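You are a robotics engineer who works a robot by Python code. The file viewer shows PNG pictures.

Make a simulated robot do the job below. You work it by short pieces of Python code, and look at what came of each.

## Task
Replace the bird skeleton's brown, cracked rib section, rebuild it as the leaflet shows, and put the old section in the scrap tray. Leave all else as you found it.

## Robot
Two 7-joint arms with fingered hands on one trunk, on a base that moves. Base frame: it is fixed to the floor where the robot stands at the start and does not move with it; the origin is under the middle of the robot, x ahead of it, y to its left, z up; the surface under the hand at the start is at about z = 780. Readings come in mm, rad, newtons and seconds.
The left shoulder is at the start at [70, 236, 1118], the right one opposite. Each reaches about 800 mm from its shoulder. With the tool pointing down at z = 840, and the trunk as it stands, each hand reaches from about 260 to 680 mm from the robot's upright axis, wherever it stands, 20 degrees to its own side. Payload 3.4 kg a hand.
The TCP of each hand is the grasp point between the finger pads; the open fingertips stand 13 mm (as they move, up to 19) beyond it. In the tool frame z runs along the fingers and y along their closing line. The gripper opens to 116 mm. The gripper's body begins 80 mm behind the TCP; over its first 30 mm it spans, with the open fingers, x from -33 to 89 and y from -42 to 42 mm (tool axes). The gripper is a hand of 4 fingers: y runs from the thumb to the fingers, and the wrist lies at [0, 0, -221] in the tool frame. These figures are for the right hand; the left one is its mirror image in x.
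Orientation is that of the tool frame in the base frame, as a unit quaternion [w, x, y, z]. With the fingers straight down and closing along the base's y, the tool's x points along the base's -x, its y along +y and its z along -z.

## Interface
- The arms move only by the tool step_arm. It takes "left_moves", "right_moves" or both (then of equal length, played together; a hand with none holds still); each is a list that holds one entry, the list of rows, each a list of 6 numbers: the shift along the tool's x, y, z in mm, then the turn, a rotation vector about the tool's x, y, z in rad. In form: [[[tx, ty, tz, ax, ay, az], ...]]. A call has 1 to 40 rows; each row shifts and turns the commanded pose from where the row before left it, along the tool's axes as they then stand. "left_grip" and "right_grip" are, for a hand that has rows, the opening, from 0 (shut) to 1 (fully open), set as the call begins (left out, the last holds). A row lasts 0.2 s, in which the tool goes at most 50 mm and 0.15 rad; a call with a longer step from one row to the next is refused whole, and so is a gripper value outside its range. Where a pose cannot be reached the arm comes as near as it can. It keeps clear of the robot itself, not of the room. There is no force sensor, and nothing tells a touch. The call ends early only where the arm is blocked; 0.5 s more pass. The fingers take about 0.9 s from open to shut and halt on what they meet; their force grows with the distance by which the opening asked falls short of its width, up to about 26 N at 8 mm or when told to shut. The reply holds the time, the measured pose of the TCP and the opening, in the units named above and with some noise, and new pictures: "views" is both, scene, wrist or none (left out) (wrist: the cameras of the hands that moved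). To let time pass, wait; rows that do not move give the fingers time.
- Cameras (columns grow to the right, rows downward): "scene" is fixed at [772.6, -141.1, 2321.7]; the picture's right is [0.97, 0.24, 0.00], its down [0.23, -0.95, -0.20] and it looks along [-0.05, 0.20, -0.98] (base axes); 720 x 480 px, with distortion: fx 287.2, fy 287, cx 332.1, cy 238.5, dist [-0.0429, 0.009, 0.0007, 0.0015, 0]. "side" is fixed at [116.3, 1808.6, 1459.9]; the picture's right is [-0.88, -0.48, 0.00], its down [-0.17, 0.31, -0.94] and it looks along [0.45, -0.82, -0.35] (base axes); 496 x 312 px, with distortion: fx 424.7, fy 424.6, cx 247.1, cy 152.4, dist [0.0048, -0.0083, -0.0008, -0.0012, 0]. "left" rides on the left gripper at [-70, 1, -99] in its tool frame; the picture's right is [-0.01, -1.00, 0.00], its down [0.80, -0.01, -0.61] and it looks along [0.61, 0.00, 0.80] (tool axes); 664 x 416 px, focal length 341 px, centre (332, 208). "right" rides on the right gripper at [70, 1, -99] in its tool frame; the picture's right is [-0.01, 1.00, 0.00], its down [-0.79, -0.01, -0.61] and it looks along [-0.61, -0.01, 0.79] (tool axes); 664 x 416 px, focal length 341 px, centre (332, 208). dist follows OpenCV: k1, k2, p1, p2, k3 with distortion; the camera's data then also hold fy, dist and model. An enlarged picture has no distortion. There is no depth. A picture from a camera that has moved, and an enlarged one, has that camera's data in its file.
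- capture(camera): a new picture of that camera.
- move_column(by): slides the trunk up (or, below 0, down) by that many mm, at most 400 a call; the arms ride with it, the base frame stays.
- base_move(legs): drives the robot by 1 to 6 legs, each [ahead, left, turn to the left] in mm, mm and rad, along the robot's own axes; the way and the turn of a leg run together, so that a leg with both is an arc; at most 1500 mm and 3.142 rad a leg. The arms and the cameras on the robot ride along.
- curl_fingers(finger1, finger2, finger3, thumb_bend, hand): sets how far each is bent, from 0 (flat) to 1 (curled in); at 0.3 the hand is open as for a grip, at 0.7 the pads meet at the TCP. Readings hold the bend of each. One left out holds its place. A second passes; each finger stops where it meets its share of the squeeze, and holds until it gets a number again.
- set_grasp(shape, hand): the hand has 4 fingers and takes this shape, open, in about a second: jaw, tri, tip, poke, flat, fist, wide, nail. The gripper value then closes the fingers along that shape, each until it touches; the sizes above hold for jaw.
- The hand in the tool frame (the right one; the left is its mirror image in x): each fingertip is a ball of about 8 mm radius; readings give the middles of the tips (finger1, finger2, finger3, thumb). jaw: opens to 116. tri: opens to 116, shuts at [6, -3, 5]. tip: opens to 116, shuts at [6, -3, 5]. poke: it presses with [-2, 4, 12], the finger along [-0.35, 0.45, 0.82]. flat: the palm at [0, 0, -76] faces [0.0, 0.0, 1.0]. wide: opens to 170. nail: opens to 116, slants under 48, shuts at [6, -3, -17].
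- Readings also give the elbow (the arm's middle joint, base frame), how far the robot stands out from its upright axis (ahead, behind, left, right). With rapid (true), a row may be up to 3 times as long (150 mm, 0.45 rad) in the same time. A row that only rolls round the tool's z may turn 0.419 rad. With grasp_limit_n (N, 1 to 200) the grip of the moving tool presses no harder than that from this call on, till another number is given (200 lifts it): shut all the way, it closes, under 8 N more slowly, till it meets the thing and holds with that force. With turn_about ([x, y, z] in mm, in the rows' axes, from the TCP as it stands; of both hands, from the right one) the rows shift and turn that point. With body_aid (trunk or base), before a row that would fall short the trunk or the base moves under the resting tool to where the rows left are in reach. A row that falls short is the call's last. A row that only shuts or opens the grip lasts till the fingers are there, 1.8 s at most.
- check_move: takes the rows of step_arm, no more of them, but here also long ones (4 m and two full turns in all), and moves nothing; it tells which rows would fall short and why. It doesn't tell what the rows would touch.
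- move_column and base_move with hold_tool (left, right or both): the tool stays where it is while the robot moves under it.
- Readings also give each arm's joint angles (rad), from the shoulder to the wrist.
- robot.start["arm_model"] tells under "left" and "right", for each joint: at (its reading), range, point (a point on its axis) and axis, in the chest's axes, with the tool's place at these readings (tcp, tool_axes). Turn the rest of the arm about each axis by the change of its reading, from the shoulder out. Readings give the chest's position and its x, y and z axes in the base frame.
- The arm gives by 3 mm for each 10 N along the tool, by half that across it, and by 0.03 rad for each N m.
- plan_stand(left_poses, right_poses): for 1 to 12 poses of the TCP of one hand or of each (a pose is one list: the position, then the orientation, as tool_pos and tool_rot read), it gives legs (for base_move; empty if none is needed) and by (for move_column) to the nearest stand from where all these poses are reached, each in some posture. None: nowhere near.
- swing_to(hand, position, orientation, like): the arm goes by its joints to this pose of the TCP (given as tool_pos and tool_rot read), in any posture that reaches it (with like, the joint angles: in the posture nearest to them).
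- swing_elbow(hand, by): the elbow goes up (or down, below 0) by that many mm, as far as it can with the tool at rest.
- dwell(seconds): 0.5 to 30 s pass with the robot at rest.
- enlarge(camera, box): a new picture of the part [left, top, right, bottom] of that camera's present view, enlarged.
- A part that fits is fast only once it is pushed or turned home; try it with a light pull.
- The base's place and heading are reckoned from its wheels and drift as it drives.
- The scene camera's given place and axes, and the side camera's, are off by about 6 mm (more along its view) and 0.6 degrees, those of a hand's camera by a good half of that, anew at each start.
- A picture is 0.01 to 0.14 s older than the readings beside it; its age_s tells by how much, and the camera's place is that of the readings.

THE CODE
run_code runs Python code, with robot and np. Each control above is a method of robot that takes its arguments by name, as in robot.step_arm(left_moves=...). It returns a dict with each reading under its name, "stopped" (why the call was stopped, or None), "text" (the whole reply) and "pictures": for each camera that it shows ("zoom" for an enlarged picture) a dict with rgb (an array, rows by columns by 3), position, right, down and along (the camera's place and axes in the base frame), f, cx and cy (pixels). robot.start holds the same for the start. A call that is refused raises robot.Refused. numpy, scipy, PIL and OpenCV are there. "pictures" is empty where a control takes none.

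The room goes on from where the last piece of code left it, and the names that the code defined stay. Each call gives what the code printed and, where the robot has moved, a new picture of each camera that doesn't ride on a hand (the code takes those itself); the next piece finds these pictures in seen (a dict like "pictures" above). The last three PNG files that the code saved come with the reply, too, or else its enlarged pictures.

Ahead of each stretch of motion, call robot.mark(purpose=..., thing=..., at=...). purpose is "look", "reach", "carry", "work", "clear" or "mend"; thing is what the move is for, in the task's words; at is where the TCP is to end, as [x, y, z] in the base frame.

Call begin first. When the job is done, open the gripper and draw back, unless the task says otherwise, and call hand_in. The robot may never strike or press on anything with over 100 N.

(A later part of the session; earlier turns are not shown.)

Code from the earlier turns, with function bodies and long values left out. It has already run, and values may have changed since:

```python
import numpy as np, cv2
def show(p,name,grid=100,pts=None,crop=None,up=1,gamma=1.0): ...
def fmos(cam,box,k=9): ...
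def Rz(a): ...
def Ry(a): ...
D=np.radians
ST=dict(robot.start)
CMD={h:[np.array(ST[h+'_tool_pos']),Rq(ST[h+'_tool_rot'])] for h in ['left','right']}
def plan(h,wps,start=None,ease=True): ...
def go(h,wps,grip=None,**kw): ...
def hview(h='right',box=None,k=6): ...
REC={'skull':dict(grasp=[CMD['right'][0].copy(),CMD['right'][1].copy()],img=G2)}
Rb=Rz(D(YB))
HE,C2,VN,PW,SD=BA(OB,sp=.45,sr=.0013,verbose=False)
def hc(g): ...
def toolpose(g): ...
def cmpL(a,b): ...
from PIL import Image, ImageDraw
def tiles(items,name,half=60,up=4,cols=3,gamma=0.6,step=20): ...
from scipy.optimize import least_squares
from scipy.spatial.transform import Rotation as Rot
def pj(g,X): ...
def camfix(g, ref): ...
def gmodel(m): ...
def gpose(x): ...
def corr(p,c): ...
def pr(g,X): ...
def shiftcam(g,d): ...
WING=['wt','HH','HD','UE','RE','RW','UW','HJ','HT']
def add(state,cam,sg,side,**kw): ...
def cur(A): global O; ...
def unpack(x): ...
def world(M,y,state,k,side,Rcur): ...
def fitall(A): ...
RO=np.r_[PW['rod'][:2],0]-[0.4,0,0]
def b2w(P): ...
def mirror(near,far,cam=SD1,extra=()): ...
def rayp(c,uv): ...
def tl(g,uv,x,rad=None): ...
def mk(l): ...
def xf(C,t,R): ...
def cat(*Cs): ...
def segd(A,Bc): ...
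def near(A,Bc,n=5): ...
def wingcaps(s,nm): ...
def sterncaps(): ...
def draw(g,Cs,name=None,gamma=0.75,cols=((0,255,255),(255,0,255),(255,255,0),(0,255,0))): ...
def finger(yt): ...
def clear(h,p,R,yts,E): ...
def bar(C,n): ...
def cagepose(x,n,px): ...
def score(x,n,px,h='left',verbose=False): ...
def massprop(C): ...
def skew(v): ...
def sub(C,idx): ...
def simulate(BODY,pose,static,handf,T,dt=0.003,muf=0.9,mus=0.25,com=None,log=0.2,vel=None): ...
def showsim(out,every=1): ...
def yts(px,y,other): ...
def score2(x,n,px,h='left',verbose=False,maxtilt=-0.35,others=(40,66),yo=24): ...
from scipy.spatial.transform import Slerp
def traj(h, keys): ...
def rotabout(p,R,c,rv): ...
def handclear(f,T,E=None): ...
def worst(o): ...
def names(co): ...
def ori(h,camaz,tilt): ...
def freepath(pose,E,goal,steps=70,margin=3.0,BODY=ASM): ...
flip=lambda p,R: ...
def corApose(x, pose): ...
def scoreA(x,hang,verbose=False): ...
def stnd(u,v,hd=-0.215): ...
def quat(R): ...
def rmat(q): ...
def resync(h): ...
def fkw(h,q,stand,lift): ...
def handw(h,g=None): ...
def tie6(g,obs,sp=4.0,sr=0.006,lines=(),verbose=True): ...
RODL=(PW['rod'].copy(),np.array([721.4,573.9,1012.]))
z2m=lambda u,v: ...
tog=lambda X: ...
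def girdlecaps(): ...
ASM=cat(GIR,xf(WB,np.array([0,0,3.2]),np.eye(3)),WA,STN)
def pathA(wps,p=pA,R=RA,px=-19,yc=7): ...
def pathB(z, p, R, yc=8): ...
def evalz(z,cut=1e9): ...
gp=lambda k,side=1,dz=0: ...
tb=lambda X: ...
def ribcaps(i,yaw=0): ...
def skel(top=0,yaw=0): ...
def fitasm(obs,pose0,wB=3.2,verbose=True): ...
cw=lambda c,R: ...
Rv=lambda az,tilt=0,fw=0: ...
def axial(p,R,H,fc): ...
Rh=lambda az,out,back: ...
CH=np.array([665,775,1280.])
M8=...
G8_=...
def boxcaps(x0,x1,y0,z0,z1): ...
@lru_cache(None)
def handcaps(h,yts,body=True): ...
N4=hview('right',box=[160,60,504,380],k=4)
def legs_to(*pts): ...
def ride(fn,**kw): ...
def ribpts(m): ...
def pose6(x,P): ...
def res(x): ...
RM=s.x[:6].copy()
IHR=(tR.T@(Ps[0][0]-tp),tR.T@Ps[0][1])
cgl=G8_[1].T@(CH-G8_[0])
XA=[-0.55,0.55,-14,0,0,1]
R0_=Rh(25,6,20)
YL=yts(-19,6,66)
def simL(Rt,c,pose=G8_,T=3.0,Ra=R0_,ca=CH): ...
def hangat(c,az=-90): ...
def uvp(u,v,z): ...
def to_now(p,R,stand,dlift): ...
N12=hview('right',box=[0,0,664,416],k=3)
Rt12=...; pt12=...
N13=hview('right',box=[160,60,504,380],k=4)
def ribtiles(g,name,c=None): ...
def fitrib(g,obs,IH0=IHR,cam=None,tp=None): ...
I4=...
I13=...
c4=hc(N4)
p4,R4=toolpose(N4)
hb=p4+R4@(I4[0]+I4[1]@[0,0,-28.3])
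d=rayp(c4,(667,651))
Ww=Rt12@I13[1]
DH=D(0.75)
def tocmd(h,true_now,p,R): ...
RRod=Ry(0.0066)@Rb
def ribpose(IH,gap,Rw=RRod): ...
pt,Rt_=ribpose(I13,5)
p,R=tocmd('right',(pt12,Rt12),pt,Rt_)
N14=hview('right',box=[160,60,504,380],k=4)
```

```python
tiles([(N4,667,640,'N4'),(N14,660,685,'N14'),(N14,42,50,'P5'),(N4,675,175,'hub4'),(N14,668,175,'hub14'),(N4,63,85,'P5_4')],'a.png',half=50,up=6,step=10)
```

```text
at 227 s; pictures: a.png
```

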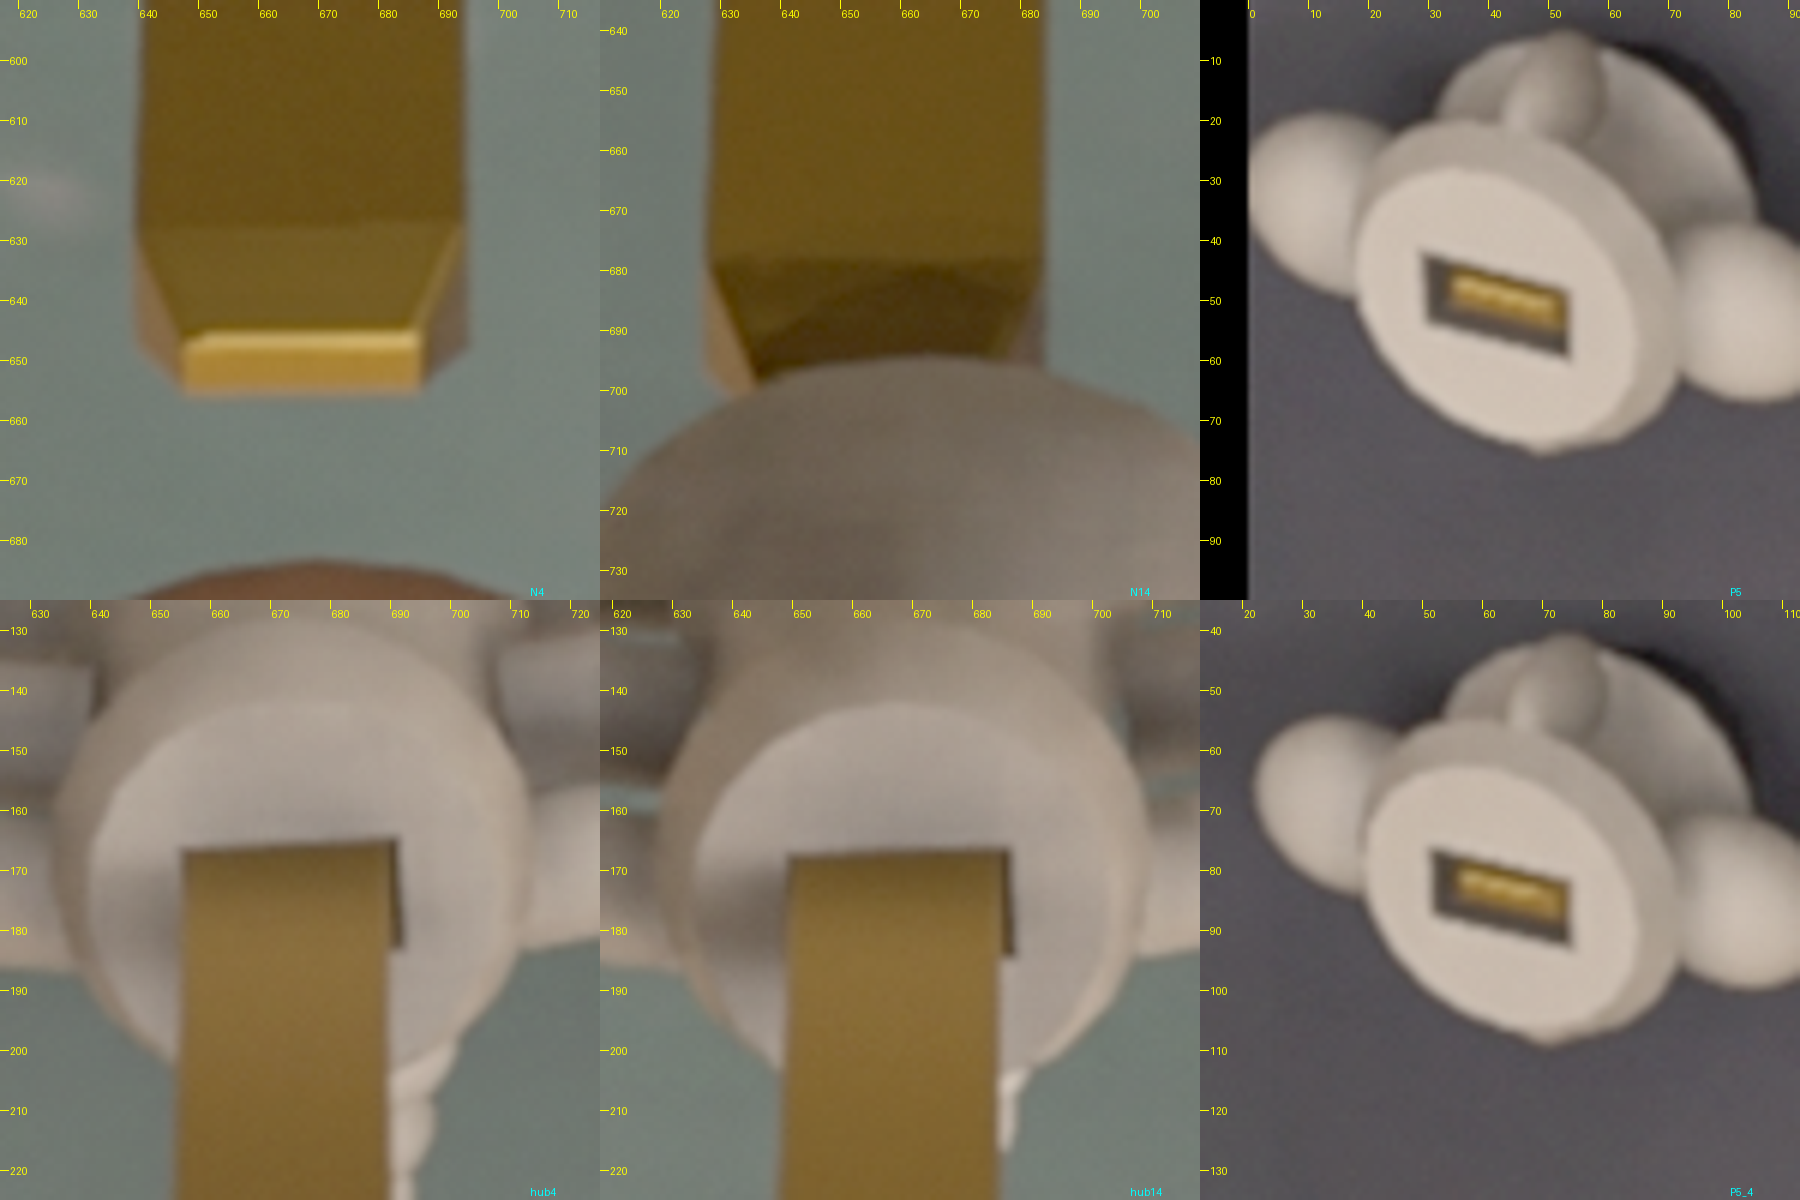

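```python
HB=b2w([-1.75,0,984.2]); print(RO,HB)
for g,I,ob in ((N4,I4,[('rod',667,651),('P5',64.3,83),(HB,672.5,165.8)]),(N14,I13,[('rod',656,702.3),('P5',42.5,49.5),(HB,667,166.8)])):
    cam,(p_,R_)=tie6(g,ob,sp=10,sr=0.02)
    hb=p_+R_@(I[0]+I[1]@[0,0,-28.3]); W_=R_@I[1]; d=rayp(cam,ob[0][1:]); tip=cam['position']+d*(1128.8-cam['position'][2])/d[2]
    print('hub bottom - tip',(hb-tip).round(2),'up',W_[:,2].round(3),'yaw',np.degrees(np.arctan2(W_[1,0],W_[0,0])).round(2))
tn14=(p_,R_); e14=hb-tip
```

```text
[721.77 573.91   0.  ] [720.03 573.83 984.2 ]
tie [-0.2  1.5 -0. ] [0.05 0.04 0.03] res [-0.   0.2  0.2 -0.1 -0.2 -0.1 -0.   0.1 -0.   0.3  0.2  0. ] tool [ 683.7  572.4 1156.9] tool-cmd [ 1.4  3.2 -0.3]
hub bottom - tip [ 0.48  0.56 11.95] up [0.04 0.   1.  ] yaw 2.38
tie [-0.2  7.  -0.4] [0.06 0.   0.75] res [-0.1 -0.   0.2 -0.  -0.  -0.  -0.   0.7 -0.2  0.3  0.   0.7] tool [ 681.2  572.9 1148.7] tool-cmd [ 2.5  6.7 -1. ]
hub bottom - tip [-0.59  1.13  5.69] up [0.   0.01 1.  ] yaw 2.65
at 227 s; pictures: none, as the robot has not moved
```

```python
robot.mark(purpose='work',thing='spare rib section',at=[float(x) for x in CMD['right'][0]+[0,0,-150]])
c=CMD['right'][0]+[0.75,-1.1,0]
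go('right',[(c+[0,0,-3],None,2),(c+[0,0,-11],None,2.5),(c+[-0.2,0,-38],None,6)])
print(ST['right_fingertips'])
N15=hview('right',box=[160,60,504,380],k=4)
a=show(N15,None,100,gamma=.8); b=show(N14,None,100,gamma=.8)
Image.fromarray(np.hstack([np.array(a),np.array(b)])).resize((2000,930)).save('a.png')
```

```text
right t 229.1 pos [ 681.7  564.2 1110.1] off [ 2.44 -0.84 -1.65] rot(mrad) [ 0.62 -2.95 -3.6 ] gap 38.8 q [1.63, 0.26, -1.62, 1.639, 1.55, -1.496, -0.475]
[[19.1, 25.7, 4.8], [-19.5, 31.4, 5.0], [-19.3, -32.4, 3.5], [19.3, -24.5, 3.3]]
at 229 s; pictures: scene, side, a.png
```

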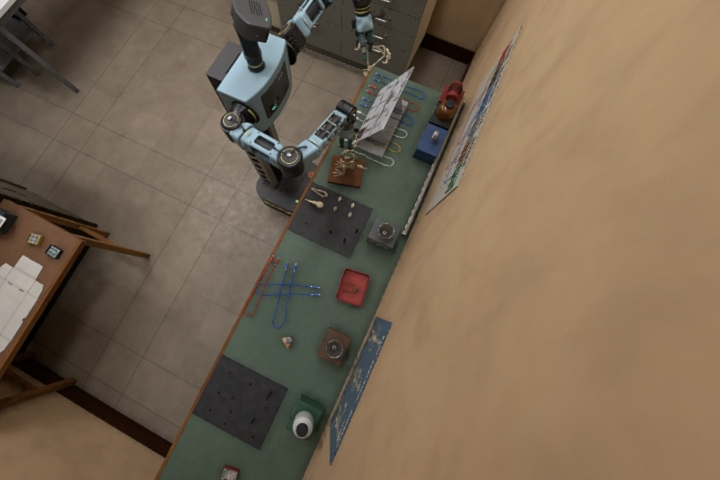

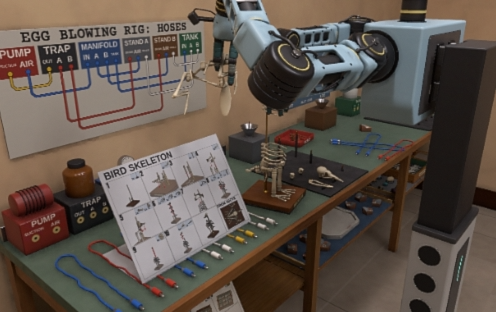

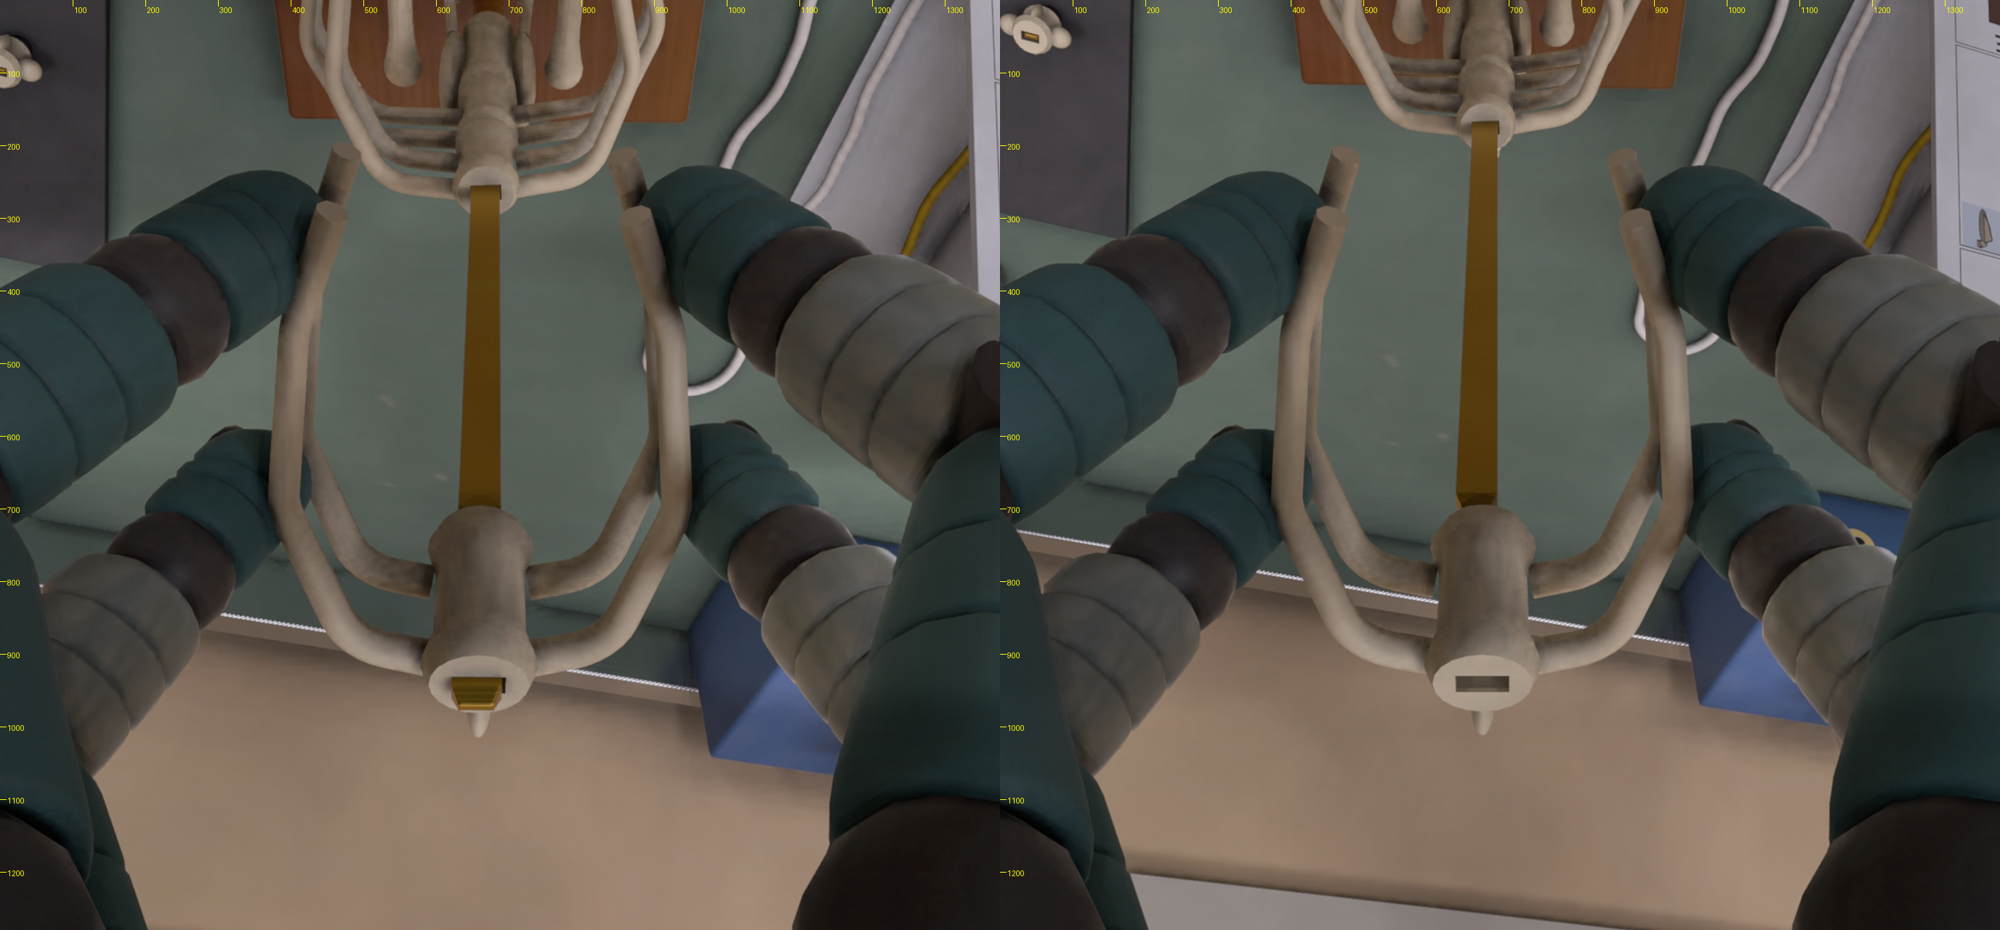

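```python
c,R=CMD['right']; c=c+[0,-0.6,0]
piv=c+R@[0,0,5]; ax=R[:,1]
p2,R2=rotabout(c,R,piv,-D(4.2)*ax)
print('tilt now',np.degrees(np.arcsin(-R[2,0])),'new',np.degrees(np.arcsin(-R2[2,0])), R2[:,2], REC['rib']['cmd'][1][:,2])
if np.degrees(np.arcsin(-R2[2,0]))<5: p2,R2=rotabout(c,R,piv,D(4.2)*ax)
print(R2[:,2])
off=np.array([2.5,6.7,-1.0])
WP=[(c+[-0.1,0,-15],R,10),(p2+[-0.45,0,-66],R2,12),(p2+[-0.7,0,-104],R2,10),(p2+[-0.75,0,-112.5],R2,3.5)]
RODC=mk([((721.4,573.9,1012),(722.17,573.9,1127),1.9,'rod')])
for p_,R_ in plan('right',WP)[4::2]: print(p_.round(1),near(xf(handcaps('right',(25,25,32,32)),p_+off,R_),RODC,1))
```

```text
tilt now 4.411498337752942 new 8.611483761511076 [ 0.15  0.01 -0.99] [ 0.16  0.01 -0.99]
[ 0.15  0.01 -0.99]
[ 678.6  564.4 1059.1] [('palm', 'rod', 25.9)]
[ 678.4  564.4 1038.3] [('box', 'rod', 9.4)]
[ 678.3  564.4 1019.6] [('box', 'rod', 1.5)]
[ 678.2  564.4 1005.7] [('box', 'rod', 1.5)]
[678.1 564.4 999.2] [('box', 'rod', 1.5)]
at 229 s; pictures: none, as the robot has not moved
```

```python
p2,R2=rotabout(c,R,piv,-D(4.7)*ax); print(R2[:,2])
WP=[(c+[-0.1,0,-15],R,10),(p2+[-0.45,0,-66],R2,12),(p2+[-0.7,0,-104],R2,10),(p2+[-0.75,0,-112.5],R2,3.5)]
robot.mark(purpose='work',thing='spare rib section',at=[float(x) for x in WP[-1][0]])
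go('right',WP)
print(ST['right_fingertips'])
N16=hview('right',box=[160,60,504,380],k=4)
a=show(N16,None,100,gamma=.8); b=show(REC['rib']['img'],None,100,gamma=.8)
Image.fromarray(np.hstack([np.array(a),np.array(b)])).resize((2000,930)).save('a.png')
SN5=fmos('side',[245,100,305,180],k=12); show(SN5,'b.png',100,gamma=.8)
```

```text
[ 0.16  0.01 -0.99]
right t 232.2 pos [681.  562.4 998.2] off [ 2.89 -2.01 -1.  ] rot(mrad) [ 4.13  0.92 -1.23] gap 39.2 q [1.463, 0.264, -1.789, 1.662, 1.286, -1.269, -0.393]
[[19.1, 25.7, 4.8], [-19.5, 31.4, 5.0], [-18.9, -31.5, 5.0], [19.3, -24.5, 3.3]]
at 232 s; pictures: scene, side, a.png, b.png
```

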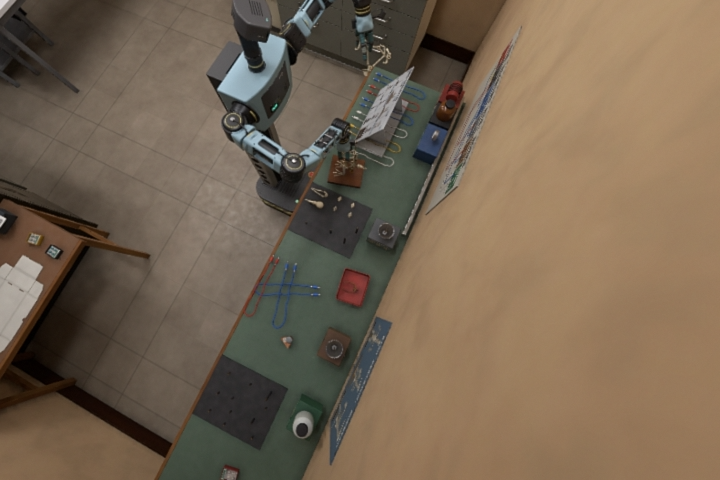

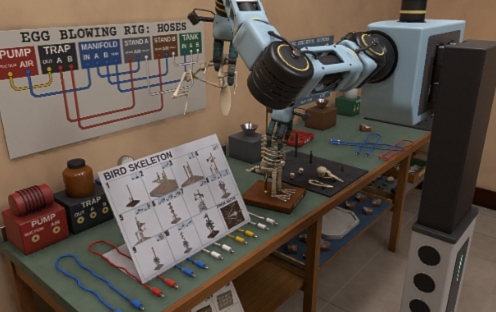

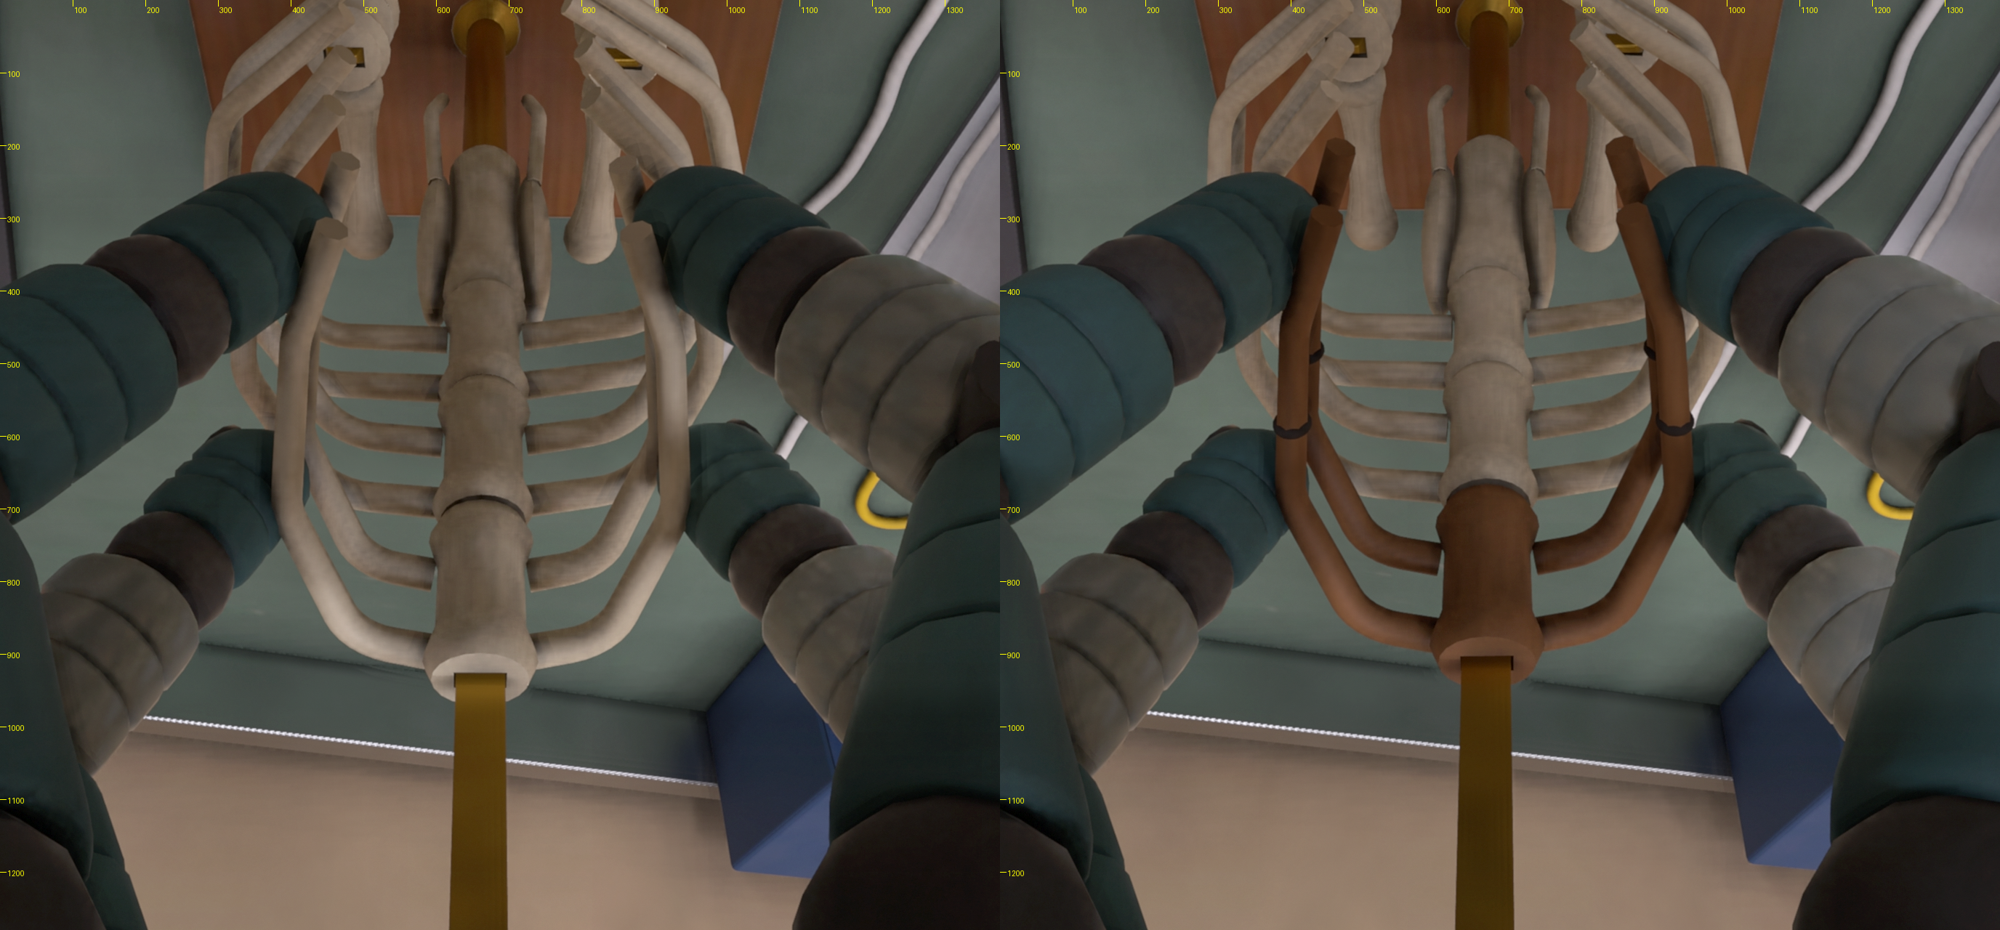

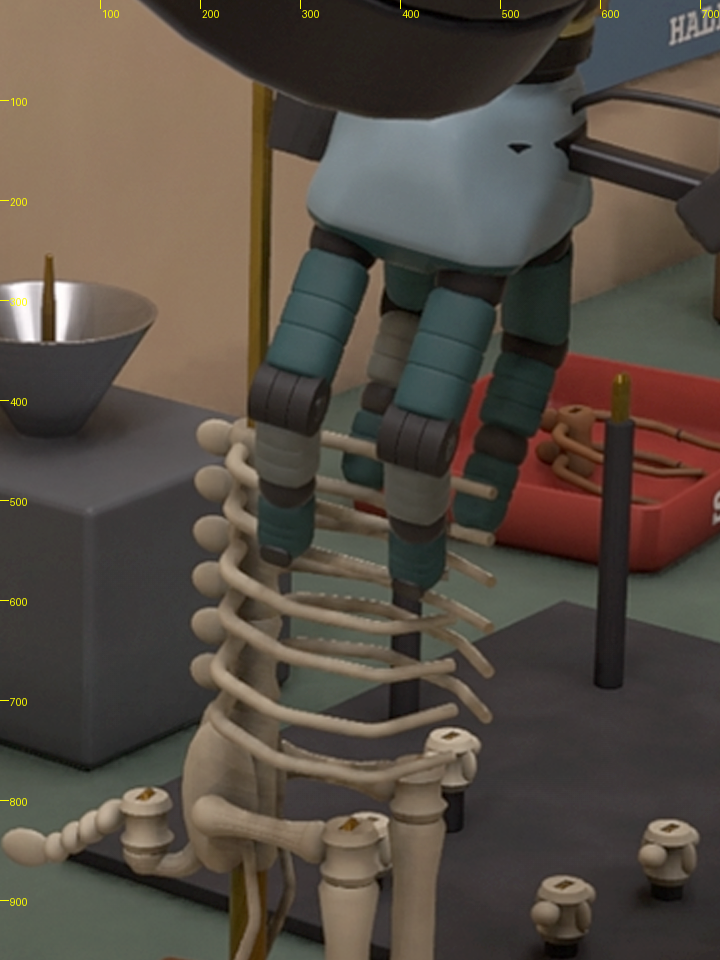

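```python
cam16,tn16=tie6(N16,[(b2w([-1.75,0,1012.5]),661,926)],sp=10,sr=0.02)
M9=hview('left',k=3)
print(M8['rgb'].shape,M9['rgb'].shape)
a=show(M9,None,100,gamma=.8); b=show(M8,None,100,gamma=.8).resize(a.size)
Image.fromarray(np.vstack([np.array(a),np.array(b)])).resize((1400,1754)).save('a.png')
W12=fmos('side',[160,20,260,130],k=10); show(W12,'b.png',100,gamma=.8)
```

```text
tie [-2.1  8.6 -0.1] [0.   0.   0.25] res [ 0.1 -0.  -0.2  0.9 -0.   0.   0.   0.2] tool [678.6 572.  998.3] tool-cmd [ 0.5  7.6 -0.9]
(1164, 1299, 3) (1248, 1992, 3)
at 232 s; pictures: a.png, b.png
```

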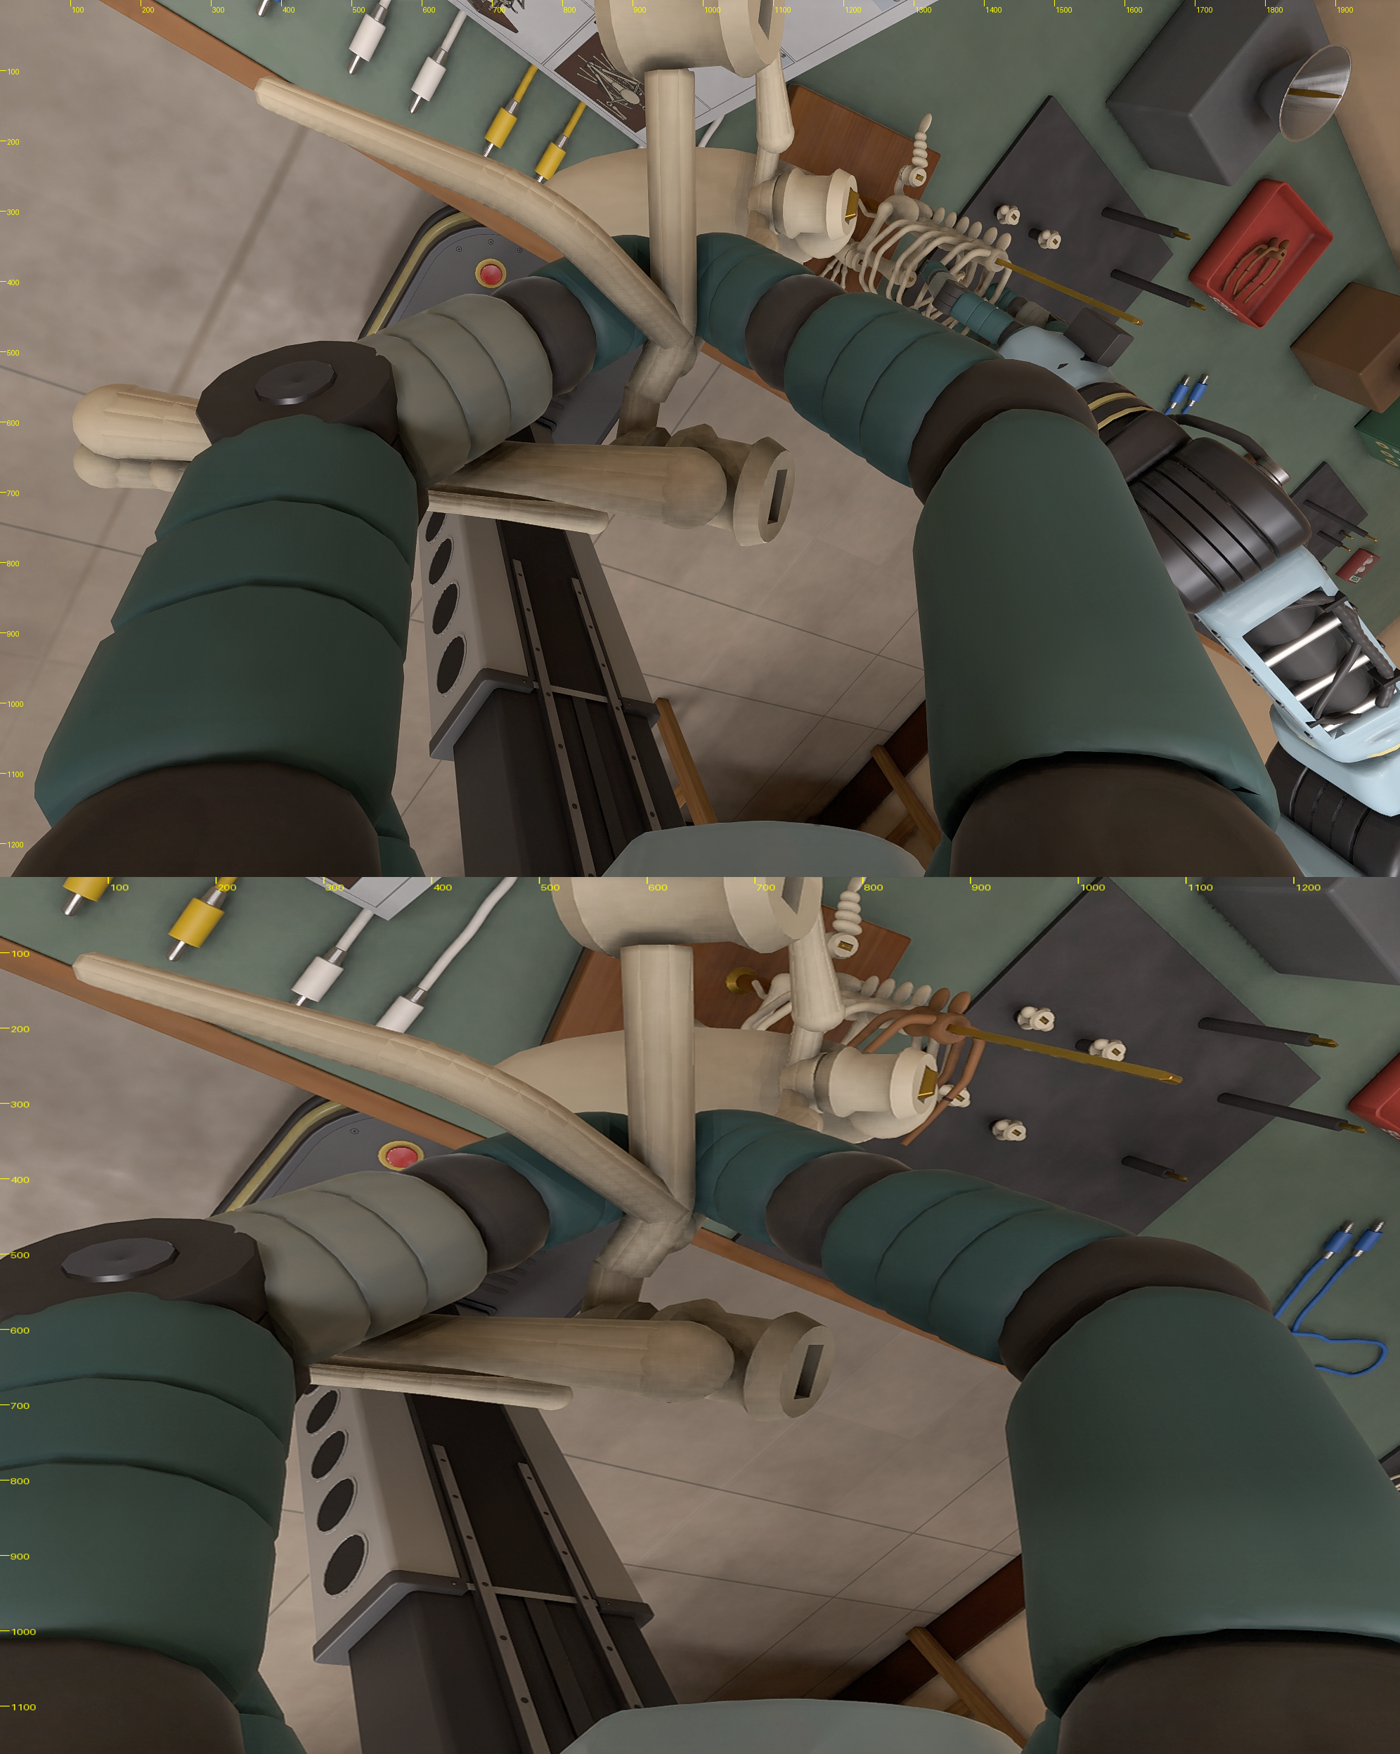

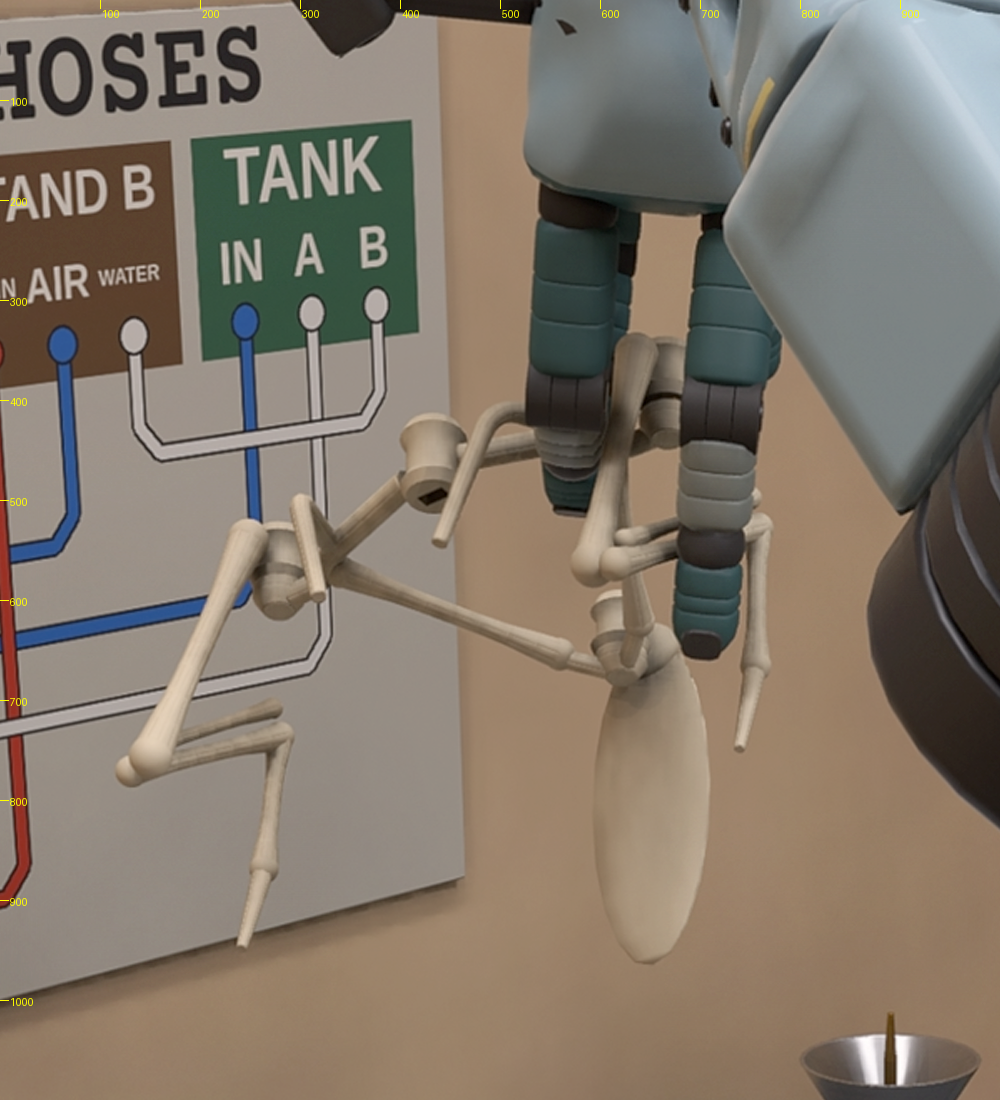

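```python
def both(fl,fr):
    f=lambda t:cat(dict(fl(t),n=['L'+n for n in fl(t)['n']]),fr(t)); return f
def levelkeys(az,c1,c2,RlF,x0=XA,z1=-4.0,n=10,pose=None,dR=(0,0,0),Rend=None):
    Rt,ph,Rhg=hangat(c1,az)
    if pose is not None: ph,Rhg=pose
    cg=Rhg.T@(c1-ph); Rend=Rb if Rend is None else Rend
    sg=Slerp([0,1],Rot.from_matrix([Rhg,Rend])); sl=Slerp([0,1],Rot.from_matrix([Rt,RlF])); out=[]
    for f in np.linspace(0,1,n+1):
        s=f*f*(3-2*f); c=c1+(c2-c1)*s; Rg=sg(s).as_matrix(); pg=c-Rg@cg; x=list(x0); x[2]=x0[2]+(z1-x0[2])*s; x[5]=x0[5]*(1-s)
        q,Q=corApose(x,(pg,Rg)); out.append((cw(c,sl(s).as_matrix()),(q+np.array(dR)*s,Q),(pg,Rg)))
    return out
def simlevel(az,c1,c2,RlF,muf=0.9,**kw):
    K=levelkeys(az,c1,c2,RlF,**kw); n=len(K)-1
    kl=[(0,*K[0][0],YL)]+[(0.8+2.4*i/n,*k[0],YL) for i,k in enumerate(K)]
    kr=[(0,*K[0][1],(20,)*4),(0.2,*K[0][1],(20,)*4)]+[(0.8+2.4*i/n,*k[1],(7.6,)*4) for i,k in enumerate(K)]
    o=simulate(ASM,K[0][2],None,both(traj('left',kl),traj('right',kr)),4.0,muf=muf,log=0.4)
    return o,K
c1=uvp(590,745,1290); c2=b2w([0,0,1270])+Rb@cgl; print(c1,c2)
RlF=Rb@Rv(-90,18,-15)
o,K=simlevel(-40,c1,c2,RlF); showsim(o)
p,R=o[-1][1:3]; print(p-K[-1][2][0],np.degrees(Rot.from_matrix(R@Rb.T).as_rotvec()))
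```

```text
[ 730.94  607.33 1290.  ] [ 714.33  613.37 1261.57]
0.0 [ 751.  573. 1283.] up(g) [0.54 0.42 0.73] yawZ -119 armB/Ltip-x-y:0.03 corB/Ltip-x+y:0.02
0.4 [ 750.  573. 1291.] up(g) [0.65 0.32 0.69] yawZ -128 armB/Ltip-x+y:17.73 armB/Ltip-x-y:24.08 corB/Ltip-x+y:9.35 corB/Ltip-x-y:3.29 scapB/Ltip-x+y:7.77 scapB/Ltip-x-y:3.69 humB/Lmid-x+y:0.36 ulnaB/Ltip+x+y:1.02 ulnaB/Lmid+x+y:0.94
0.8 [ 750.  574. 1292.] up(g) [0.64 0.32 0.7 ] yawZ -129 armB/Ltip-x+y:9.63 armB/Ltip-x-y:7.44 corB/Ltip-x+y:0.19 corB/Ltip-x-y:2.24 scapB/Ltip-x+y:0.03 humB/Lmid-x+y:0.29 ulnaB/Lmid+x+y:0.6 corA/tip-x+y:0.98
1.2 [ 747.  573. 1291.] up(g) [0.64 0.28 0.71] yawZ -135 armB/Ltip-x+y:7.69 armB/Ltip-x-y:9.45 corB/Ltip-x-y:5.67 corA/tip-x+y:10.76 humB/Lmid-x+y:1.26
1.6 [ 738.  572. 1289.] up(g) [0.63 0.19 0.75] yawZ -148 armB/Ltip-x+y:10.78 armB/Ltip-x-y:16.66 corB/Ltip-x+y:3.26 corB/Ltip-x-y:12.87 scapB/Ltip-x+y:3.16 corA/tip-x+y:15.65 humB/Lmid-x+y:0.27 corA/tip+x-y:0.14 flA/tip+x-y:0.15
2.0 [ 731.  573. 1287.] up(g) [0.53 0.08 0.85] yawZ -161 armB/Ltip-x+y:3.12 armB/Ltip-x-y:23.89 corB/Ltip-x+y:0.17 corB/Ltip-x-y:31.32 scapB/Ltip-x+y:20.55 corA/tip+x+y:2.96 corA/tip+x-y:4.48 corA/tip-x+y:17.1 flA/tip+x-y:0.8
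2.39 [ 724.  575. 1286.] up(g) [ 0.41 -0.06  0.91] yawZ 178 armB/Ltip-x-y:26.85 corB/Ltip-x-y:35.1 scapB/Ltip-x+y:23.75 scapB/Ltip-x-y:6.31 corA/tip+x+y:10.58 corA/tip+x-y:6.36 corA/tip-x+y:13.76 flA/tip+x-y:0.06 ulnaB/Ltip+x+y:0.31
2.79 [ 720.  576. 1286.] up(g) [ 0.33 -0.17  0.93] yawZ 155 armB/Ltip-x-y:25.43 linkB/Ltip-x-y:6.07 corB/Ltip-x-y:34.12 scapB/Ltip-x+y:27.52 scapB/Lmid-x+y:4.22 scapB/Ltip-x-y:18.83 corA/tip+x+y:23.88 corA/tip+x-y:4.36 corA/tip-x+y:6.46 corA/mid-x+y:2.09
3.19 [ 718.  577. 1287.] up(g) [ 0.3  -0.22  0.93] yawZ 144 armB/Ltip-x-y:26.25 linkB/Ltip-x-y:18.07 corB/Ltip-x-y:32.54 scapB/Ltip-x+y:19.2 scapB/Lmid-x+y:4.86 scapB/Ltip-x-y:9.33 corA/tip+x+y:27.69 corA/tip+x-y:0.68 corA/mid-x+y:1.73
3.59 [ 718.  577. 1287.] up(g) [ 0.28 -0.21  0.94] yawZ 144 armB/Ltip-x-y:26.56 linkB/Ltip-x-y:17.96 corB/Ltip-x-y:31.29 scapB/Ltip-x+y:12.68 scapB/Lmid-x+y:1.44 scapB/Ltip-x-y:5.68 corA/tip+x+y:26.7 corA/mid-x+y:1.0
3.99 [ 719.  577. 1287.] up(g) [ 0.26 -0.2   0.95] yawZ 143 armB/Ltip-x-y:26.69 linkB/Ltip-x-y:17.98 corB/Ltip-x-y:31.0 scapB/Ltip-x+y:10.44 scapB/Lmid-x+y:4.14 scapB/Ltip-x-y:4.68 corA/tip+x+y:25.54 corA/mid-x+y:1.16
[-3.23  2.84 16.6 ] [-11.14 -15.44  -1.4 ]
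at 232 s; pictures: none, as the robot has not moved
```

```python
HL0=xf(handcaps('left',YL),*cw(CH,R0_)); print(near(xf(ASM,*G8_),HL0,6))
p8,R8=toolpose(M8); print('M8 tool',p8,cw(CH,R0_)[0]); print(near(xf(ASM,*G8_),xf(handcaps('left',YL),p8,R8),6))
IG=(R8.T@(G8_[0]-p8),R8.T@G8_[1]); print(IG)
p9,R9=toolpose(M9); G9=(p9+R9@IG[0],R9@IG[1])
draw(hc(M9),[xf(ASM,*G9),xf(handcaps('left',YL,False),p9,R9)],'a.png')
```

```text
[('armB', 'tip-x+y', -3.9), ('scapB', 'tip-x+y', -3.4), ('armB', 'tip-x-y', -2.9), ('ulnaB', 'tip+x+y', -1.3), ('corB', 'tip-x+y', -0.5), ('humB', 'mid-x+y', -0.5)]
M8 tool [ 650.32  762.81 1270.06] [ 650.07  764.29 1270.66]
[('armB', 'tip-x+y', -4.1), ('scapB', 'tip-x+y', -3.6), ('ulnaB', 'tip+x+y', -1.5), ('armB', 'tip-x-y', -1.2), ('corB', 'tip-x+y', -1.2), ('humB', 'mid-x+y', -0.9)]
(array([-56.18,  -8.8 ,   6.33]), array([[-0.56,  0.81, -0.18],
       [ 0.46,  0.13, -0.88],
       [-0.69, -0.58, -0.44]]))
at 232 s; pictures: a.png
```

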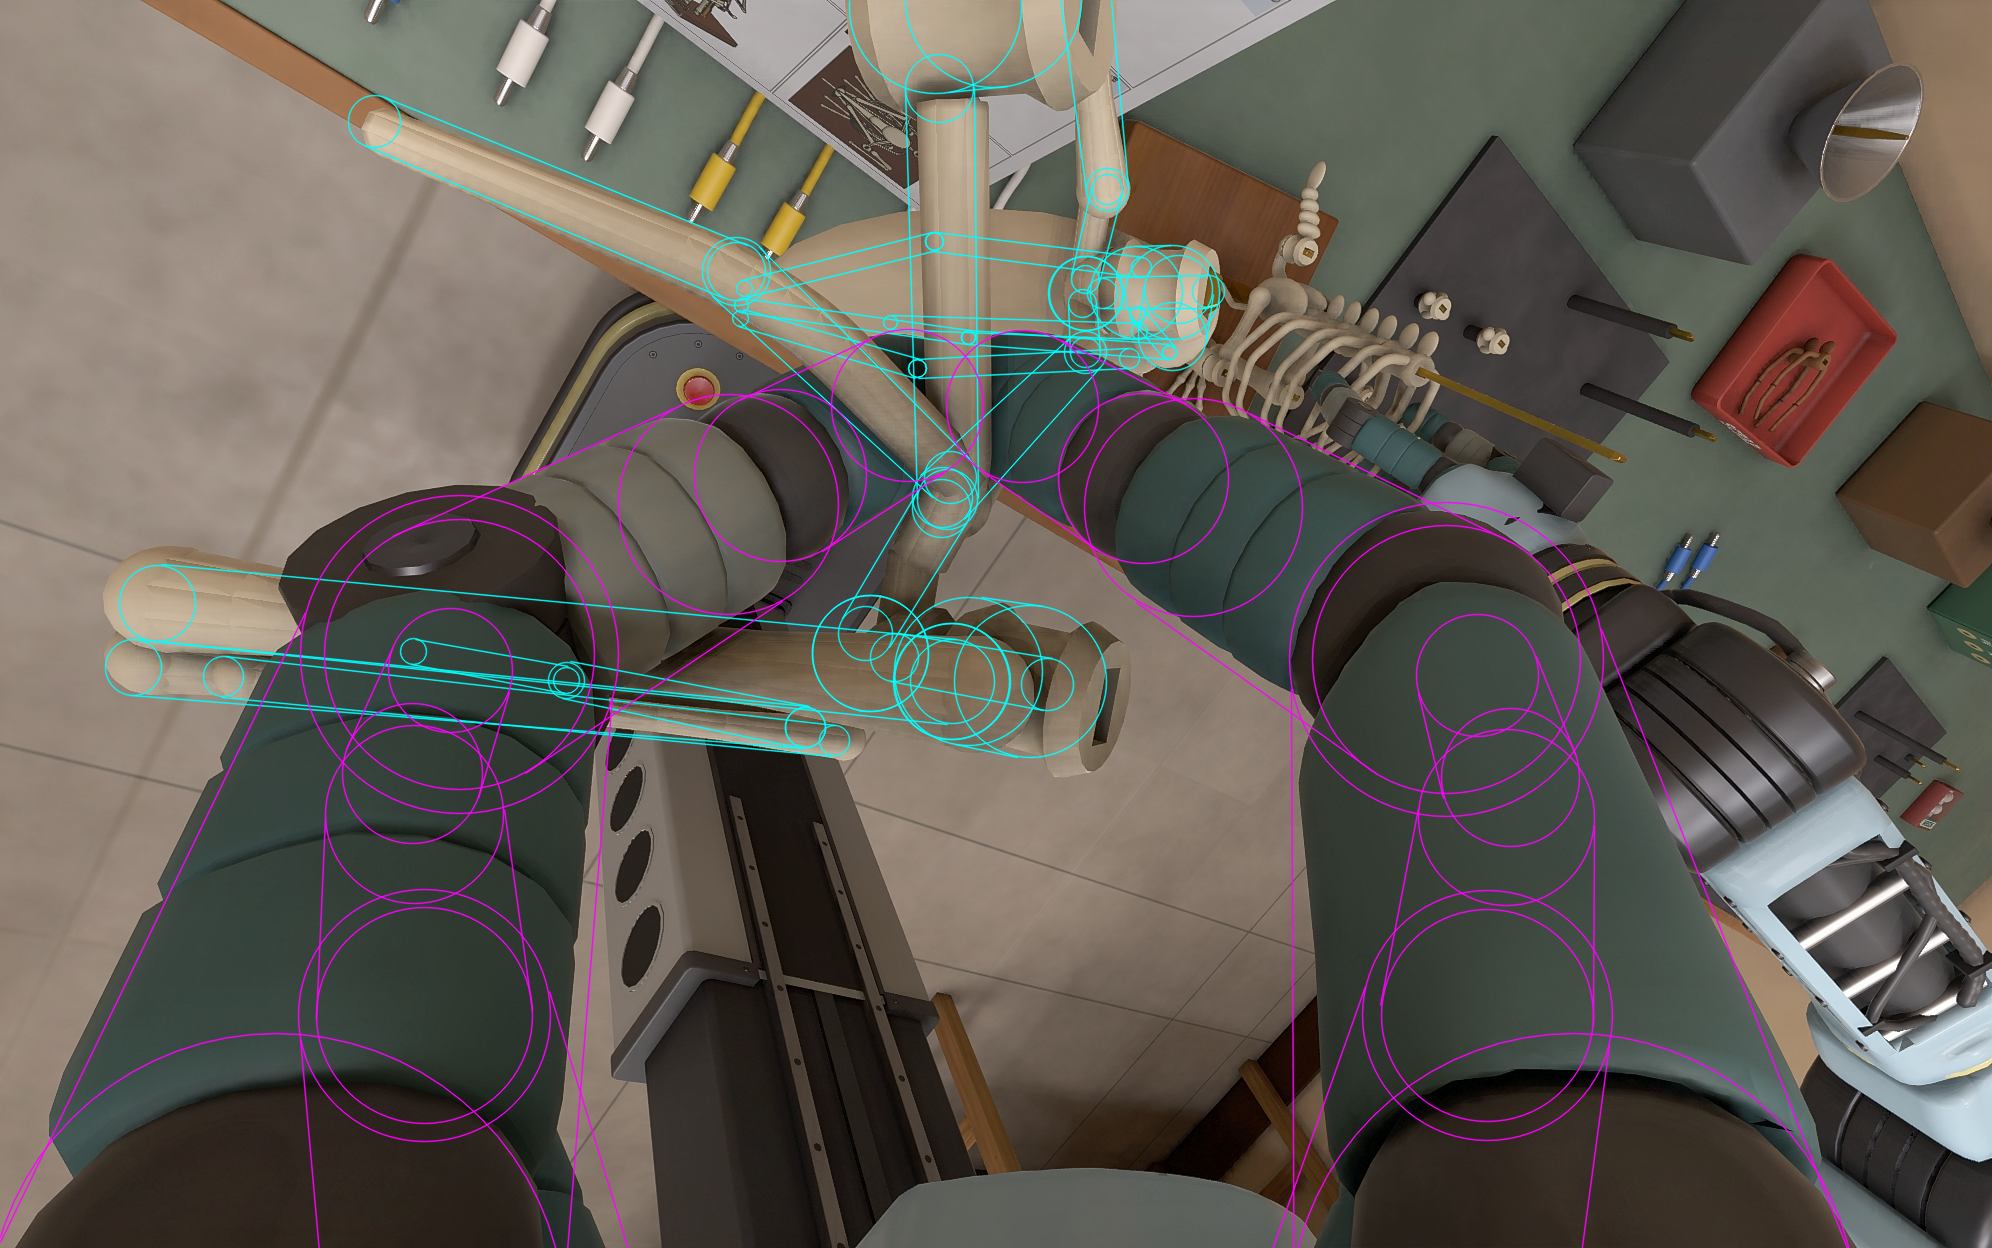

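```python
tiles([(M9,380,125,'st'),(M9,750,265,'sk'),(M9,960,500,'junc'),(M9,1200,292,'sp'),(M9,1100,200,'ckA'),(M9,1090,697,'wtB'),(M9,955,100,'armroot'),(M9,150,620,'HD'),(M9,840,740,'RW')],'a.png',half=100,up=3,step=20,gamma=.9)
print(WING)
draw(W12,[xf(ASM,G9[0]+[1,7,0],G9[1]),xf(handcaps('left',YL,False),p9+[1,7,0],R9)],'b.png')
```

```text
['wt', 'HH', 'HD', 'UE', 'RE', 'RW', 'UW', 'HJ', 'HT']
at 232 s; pictures: a.png, b.png
```

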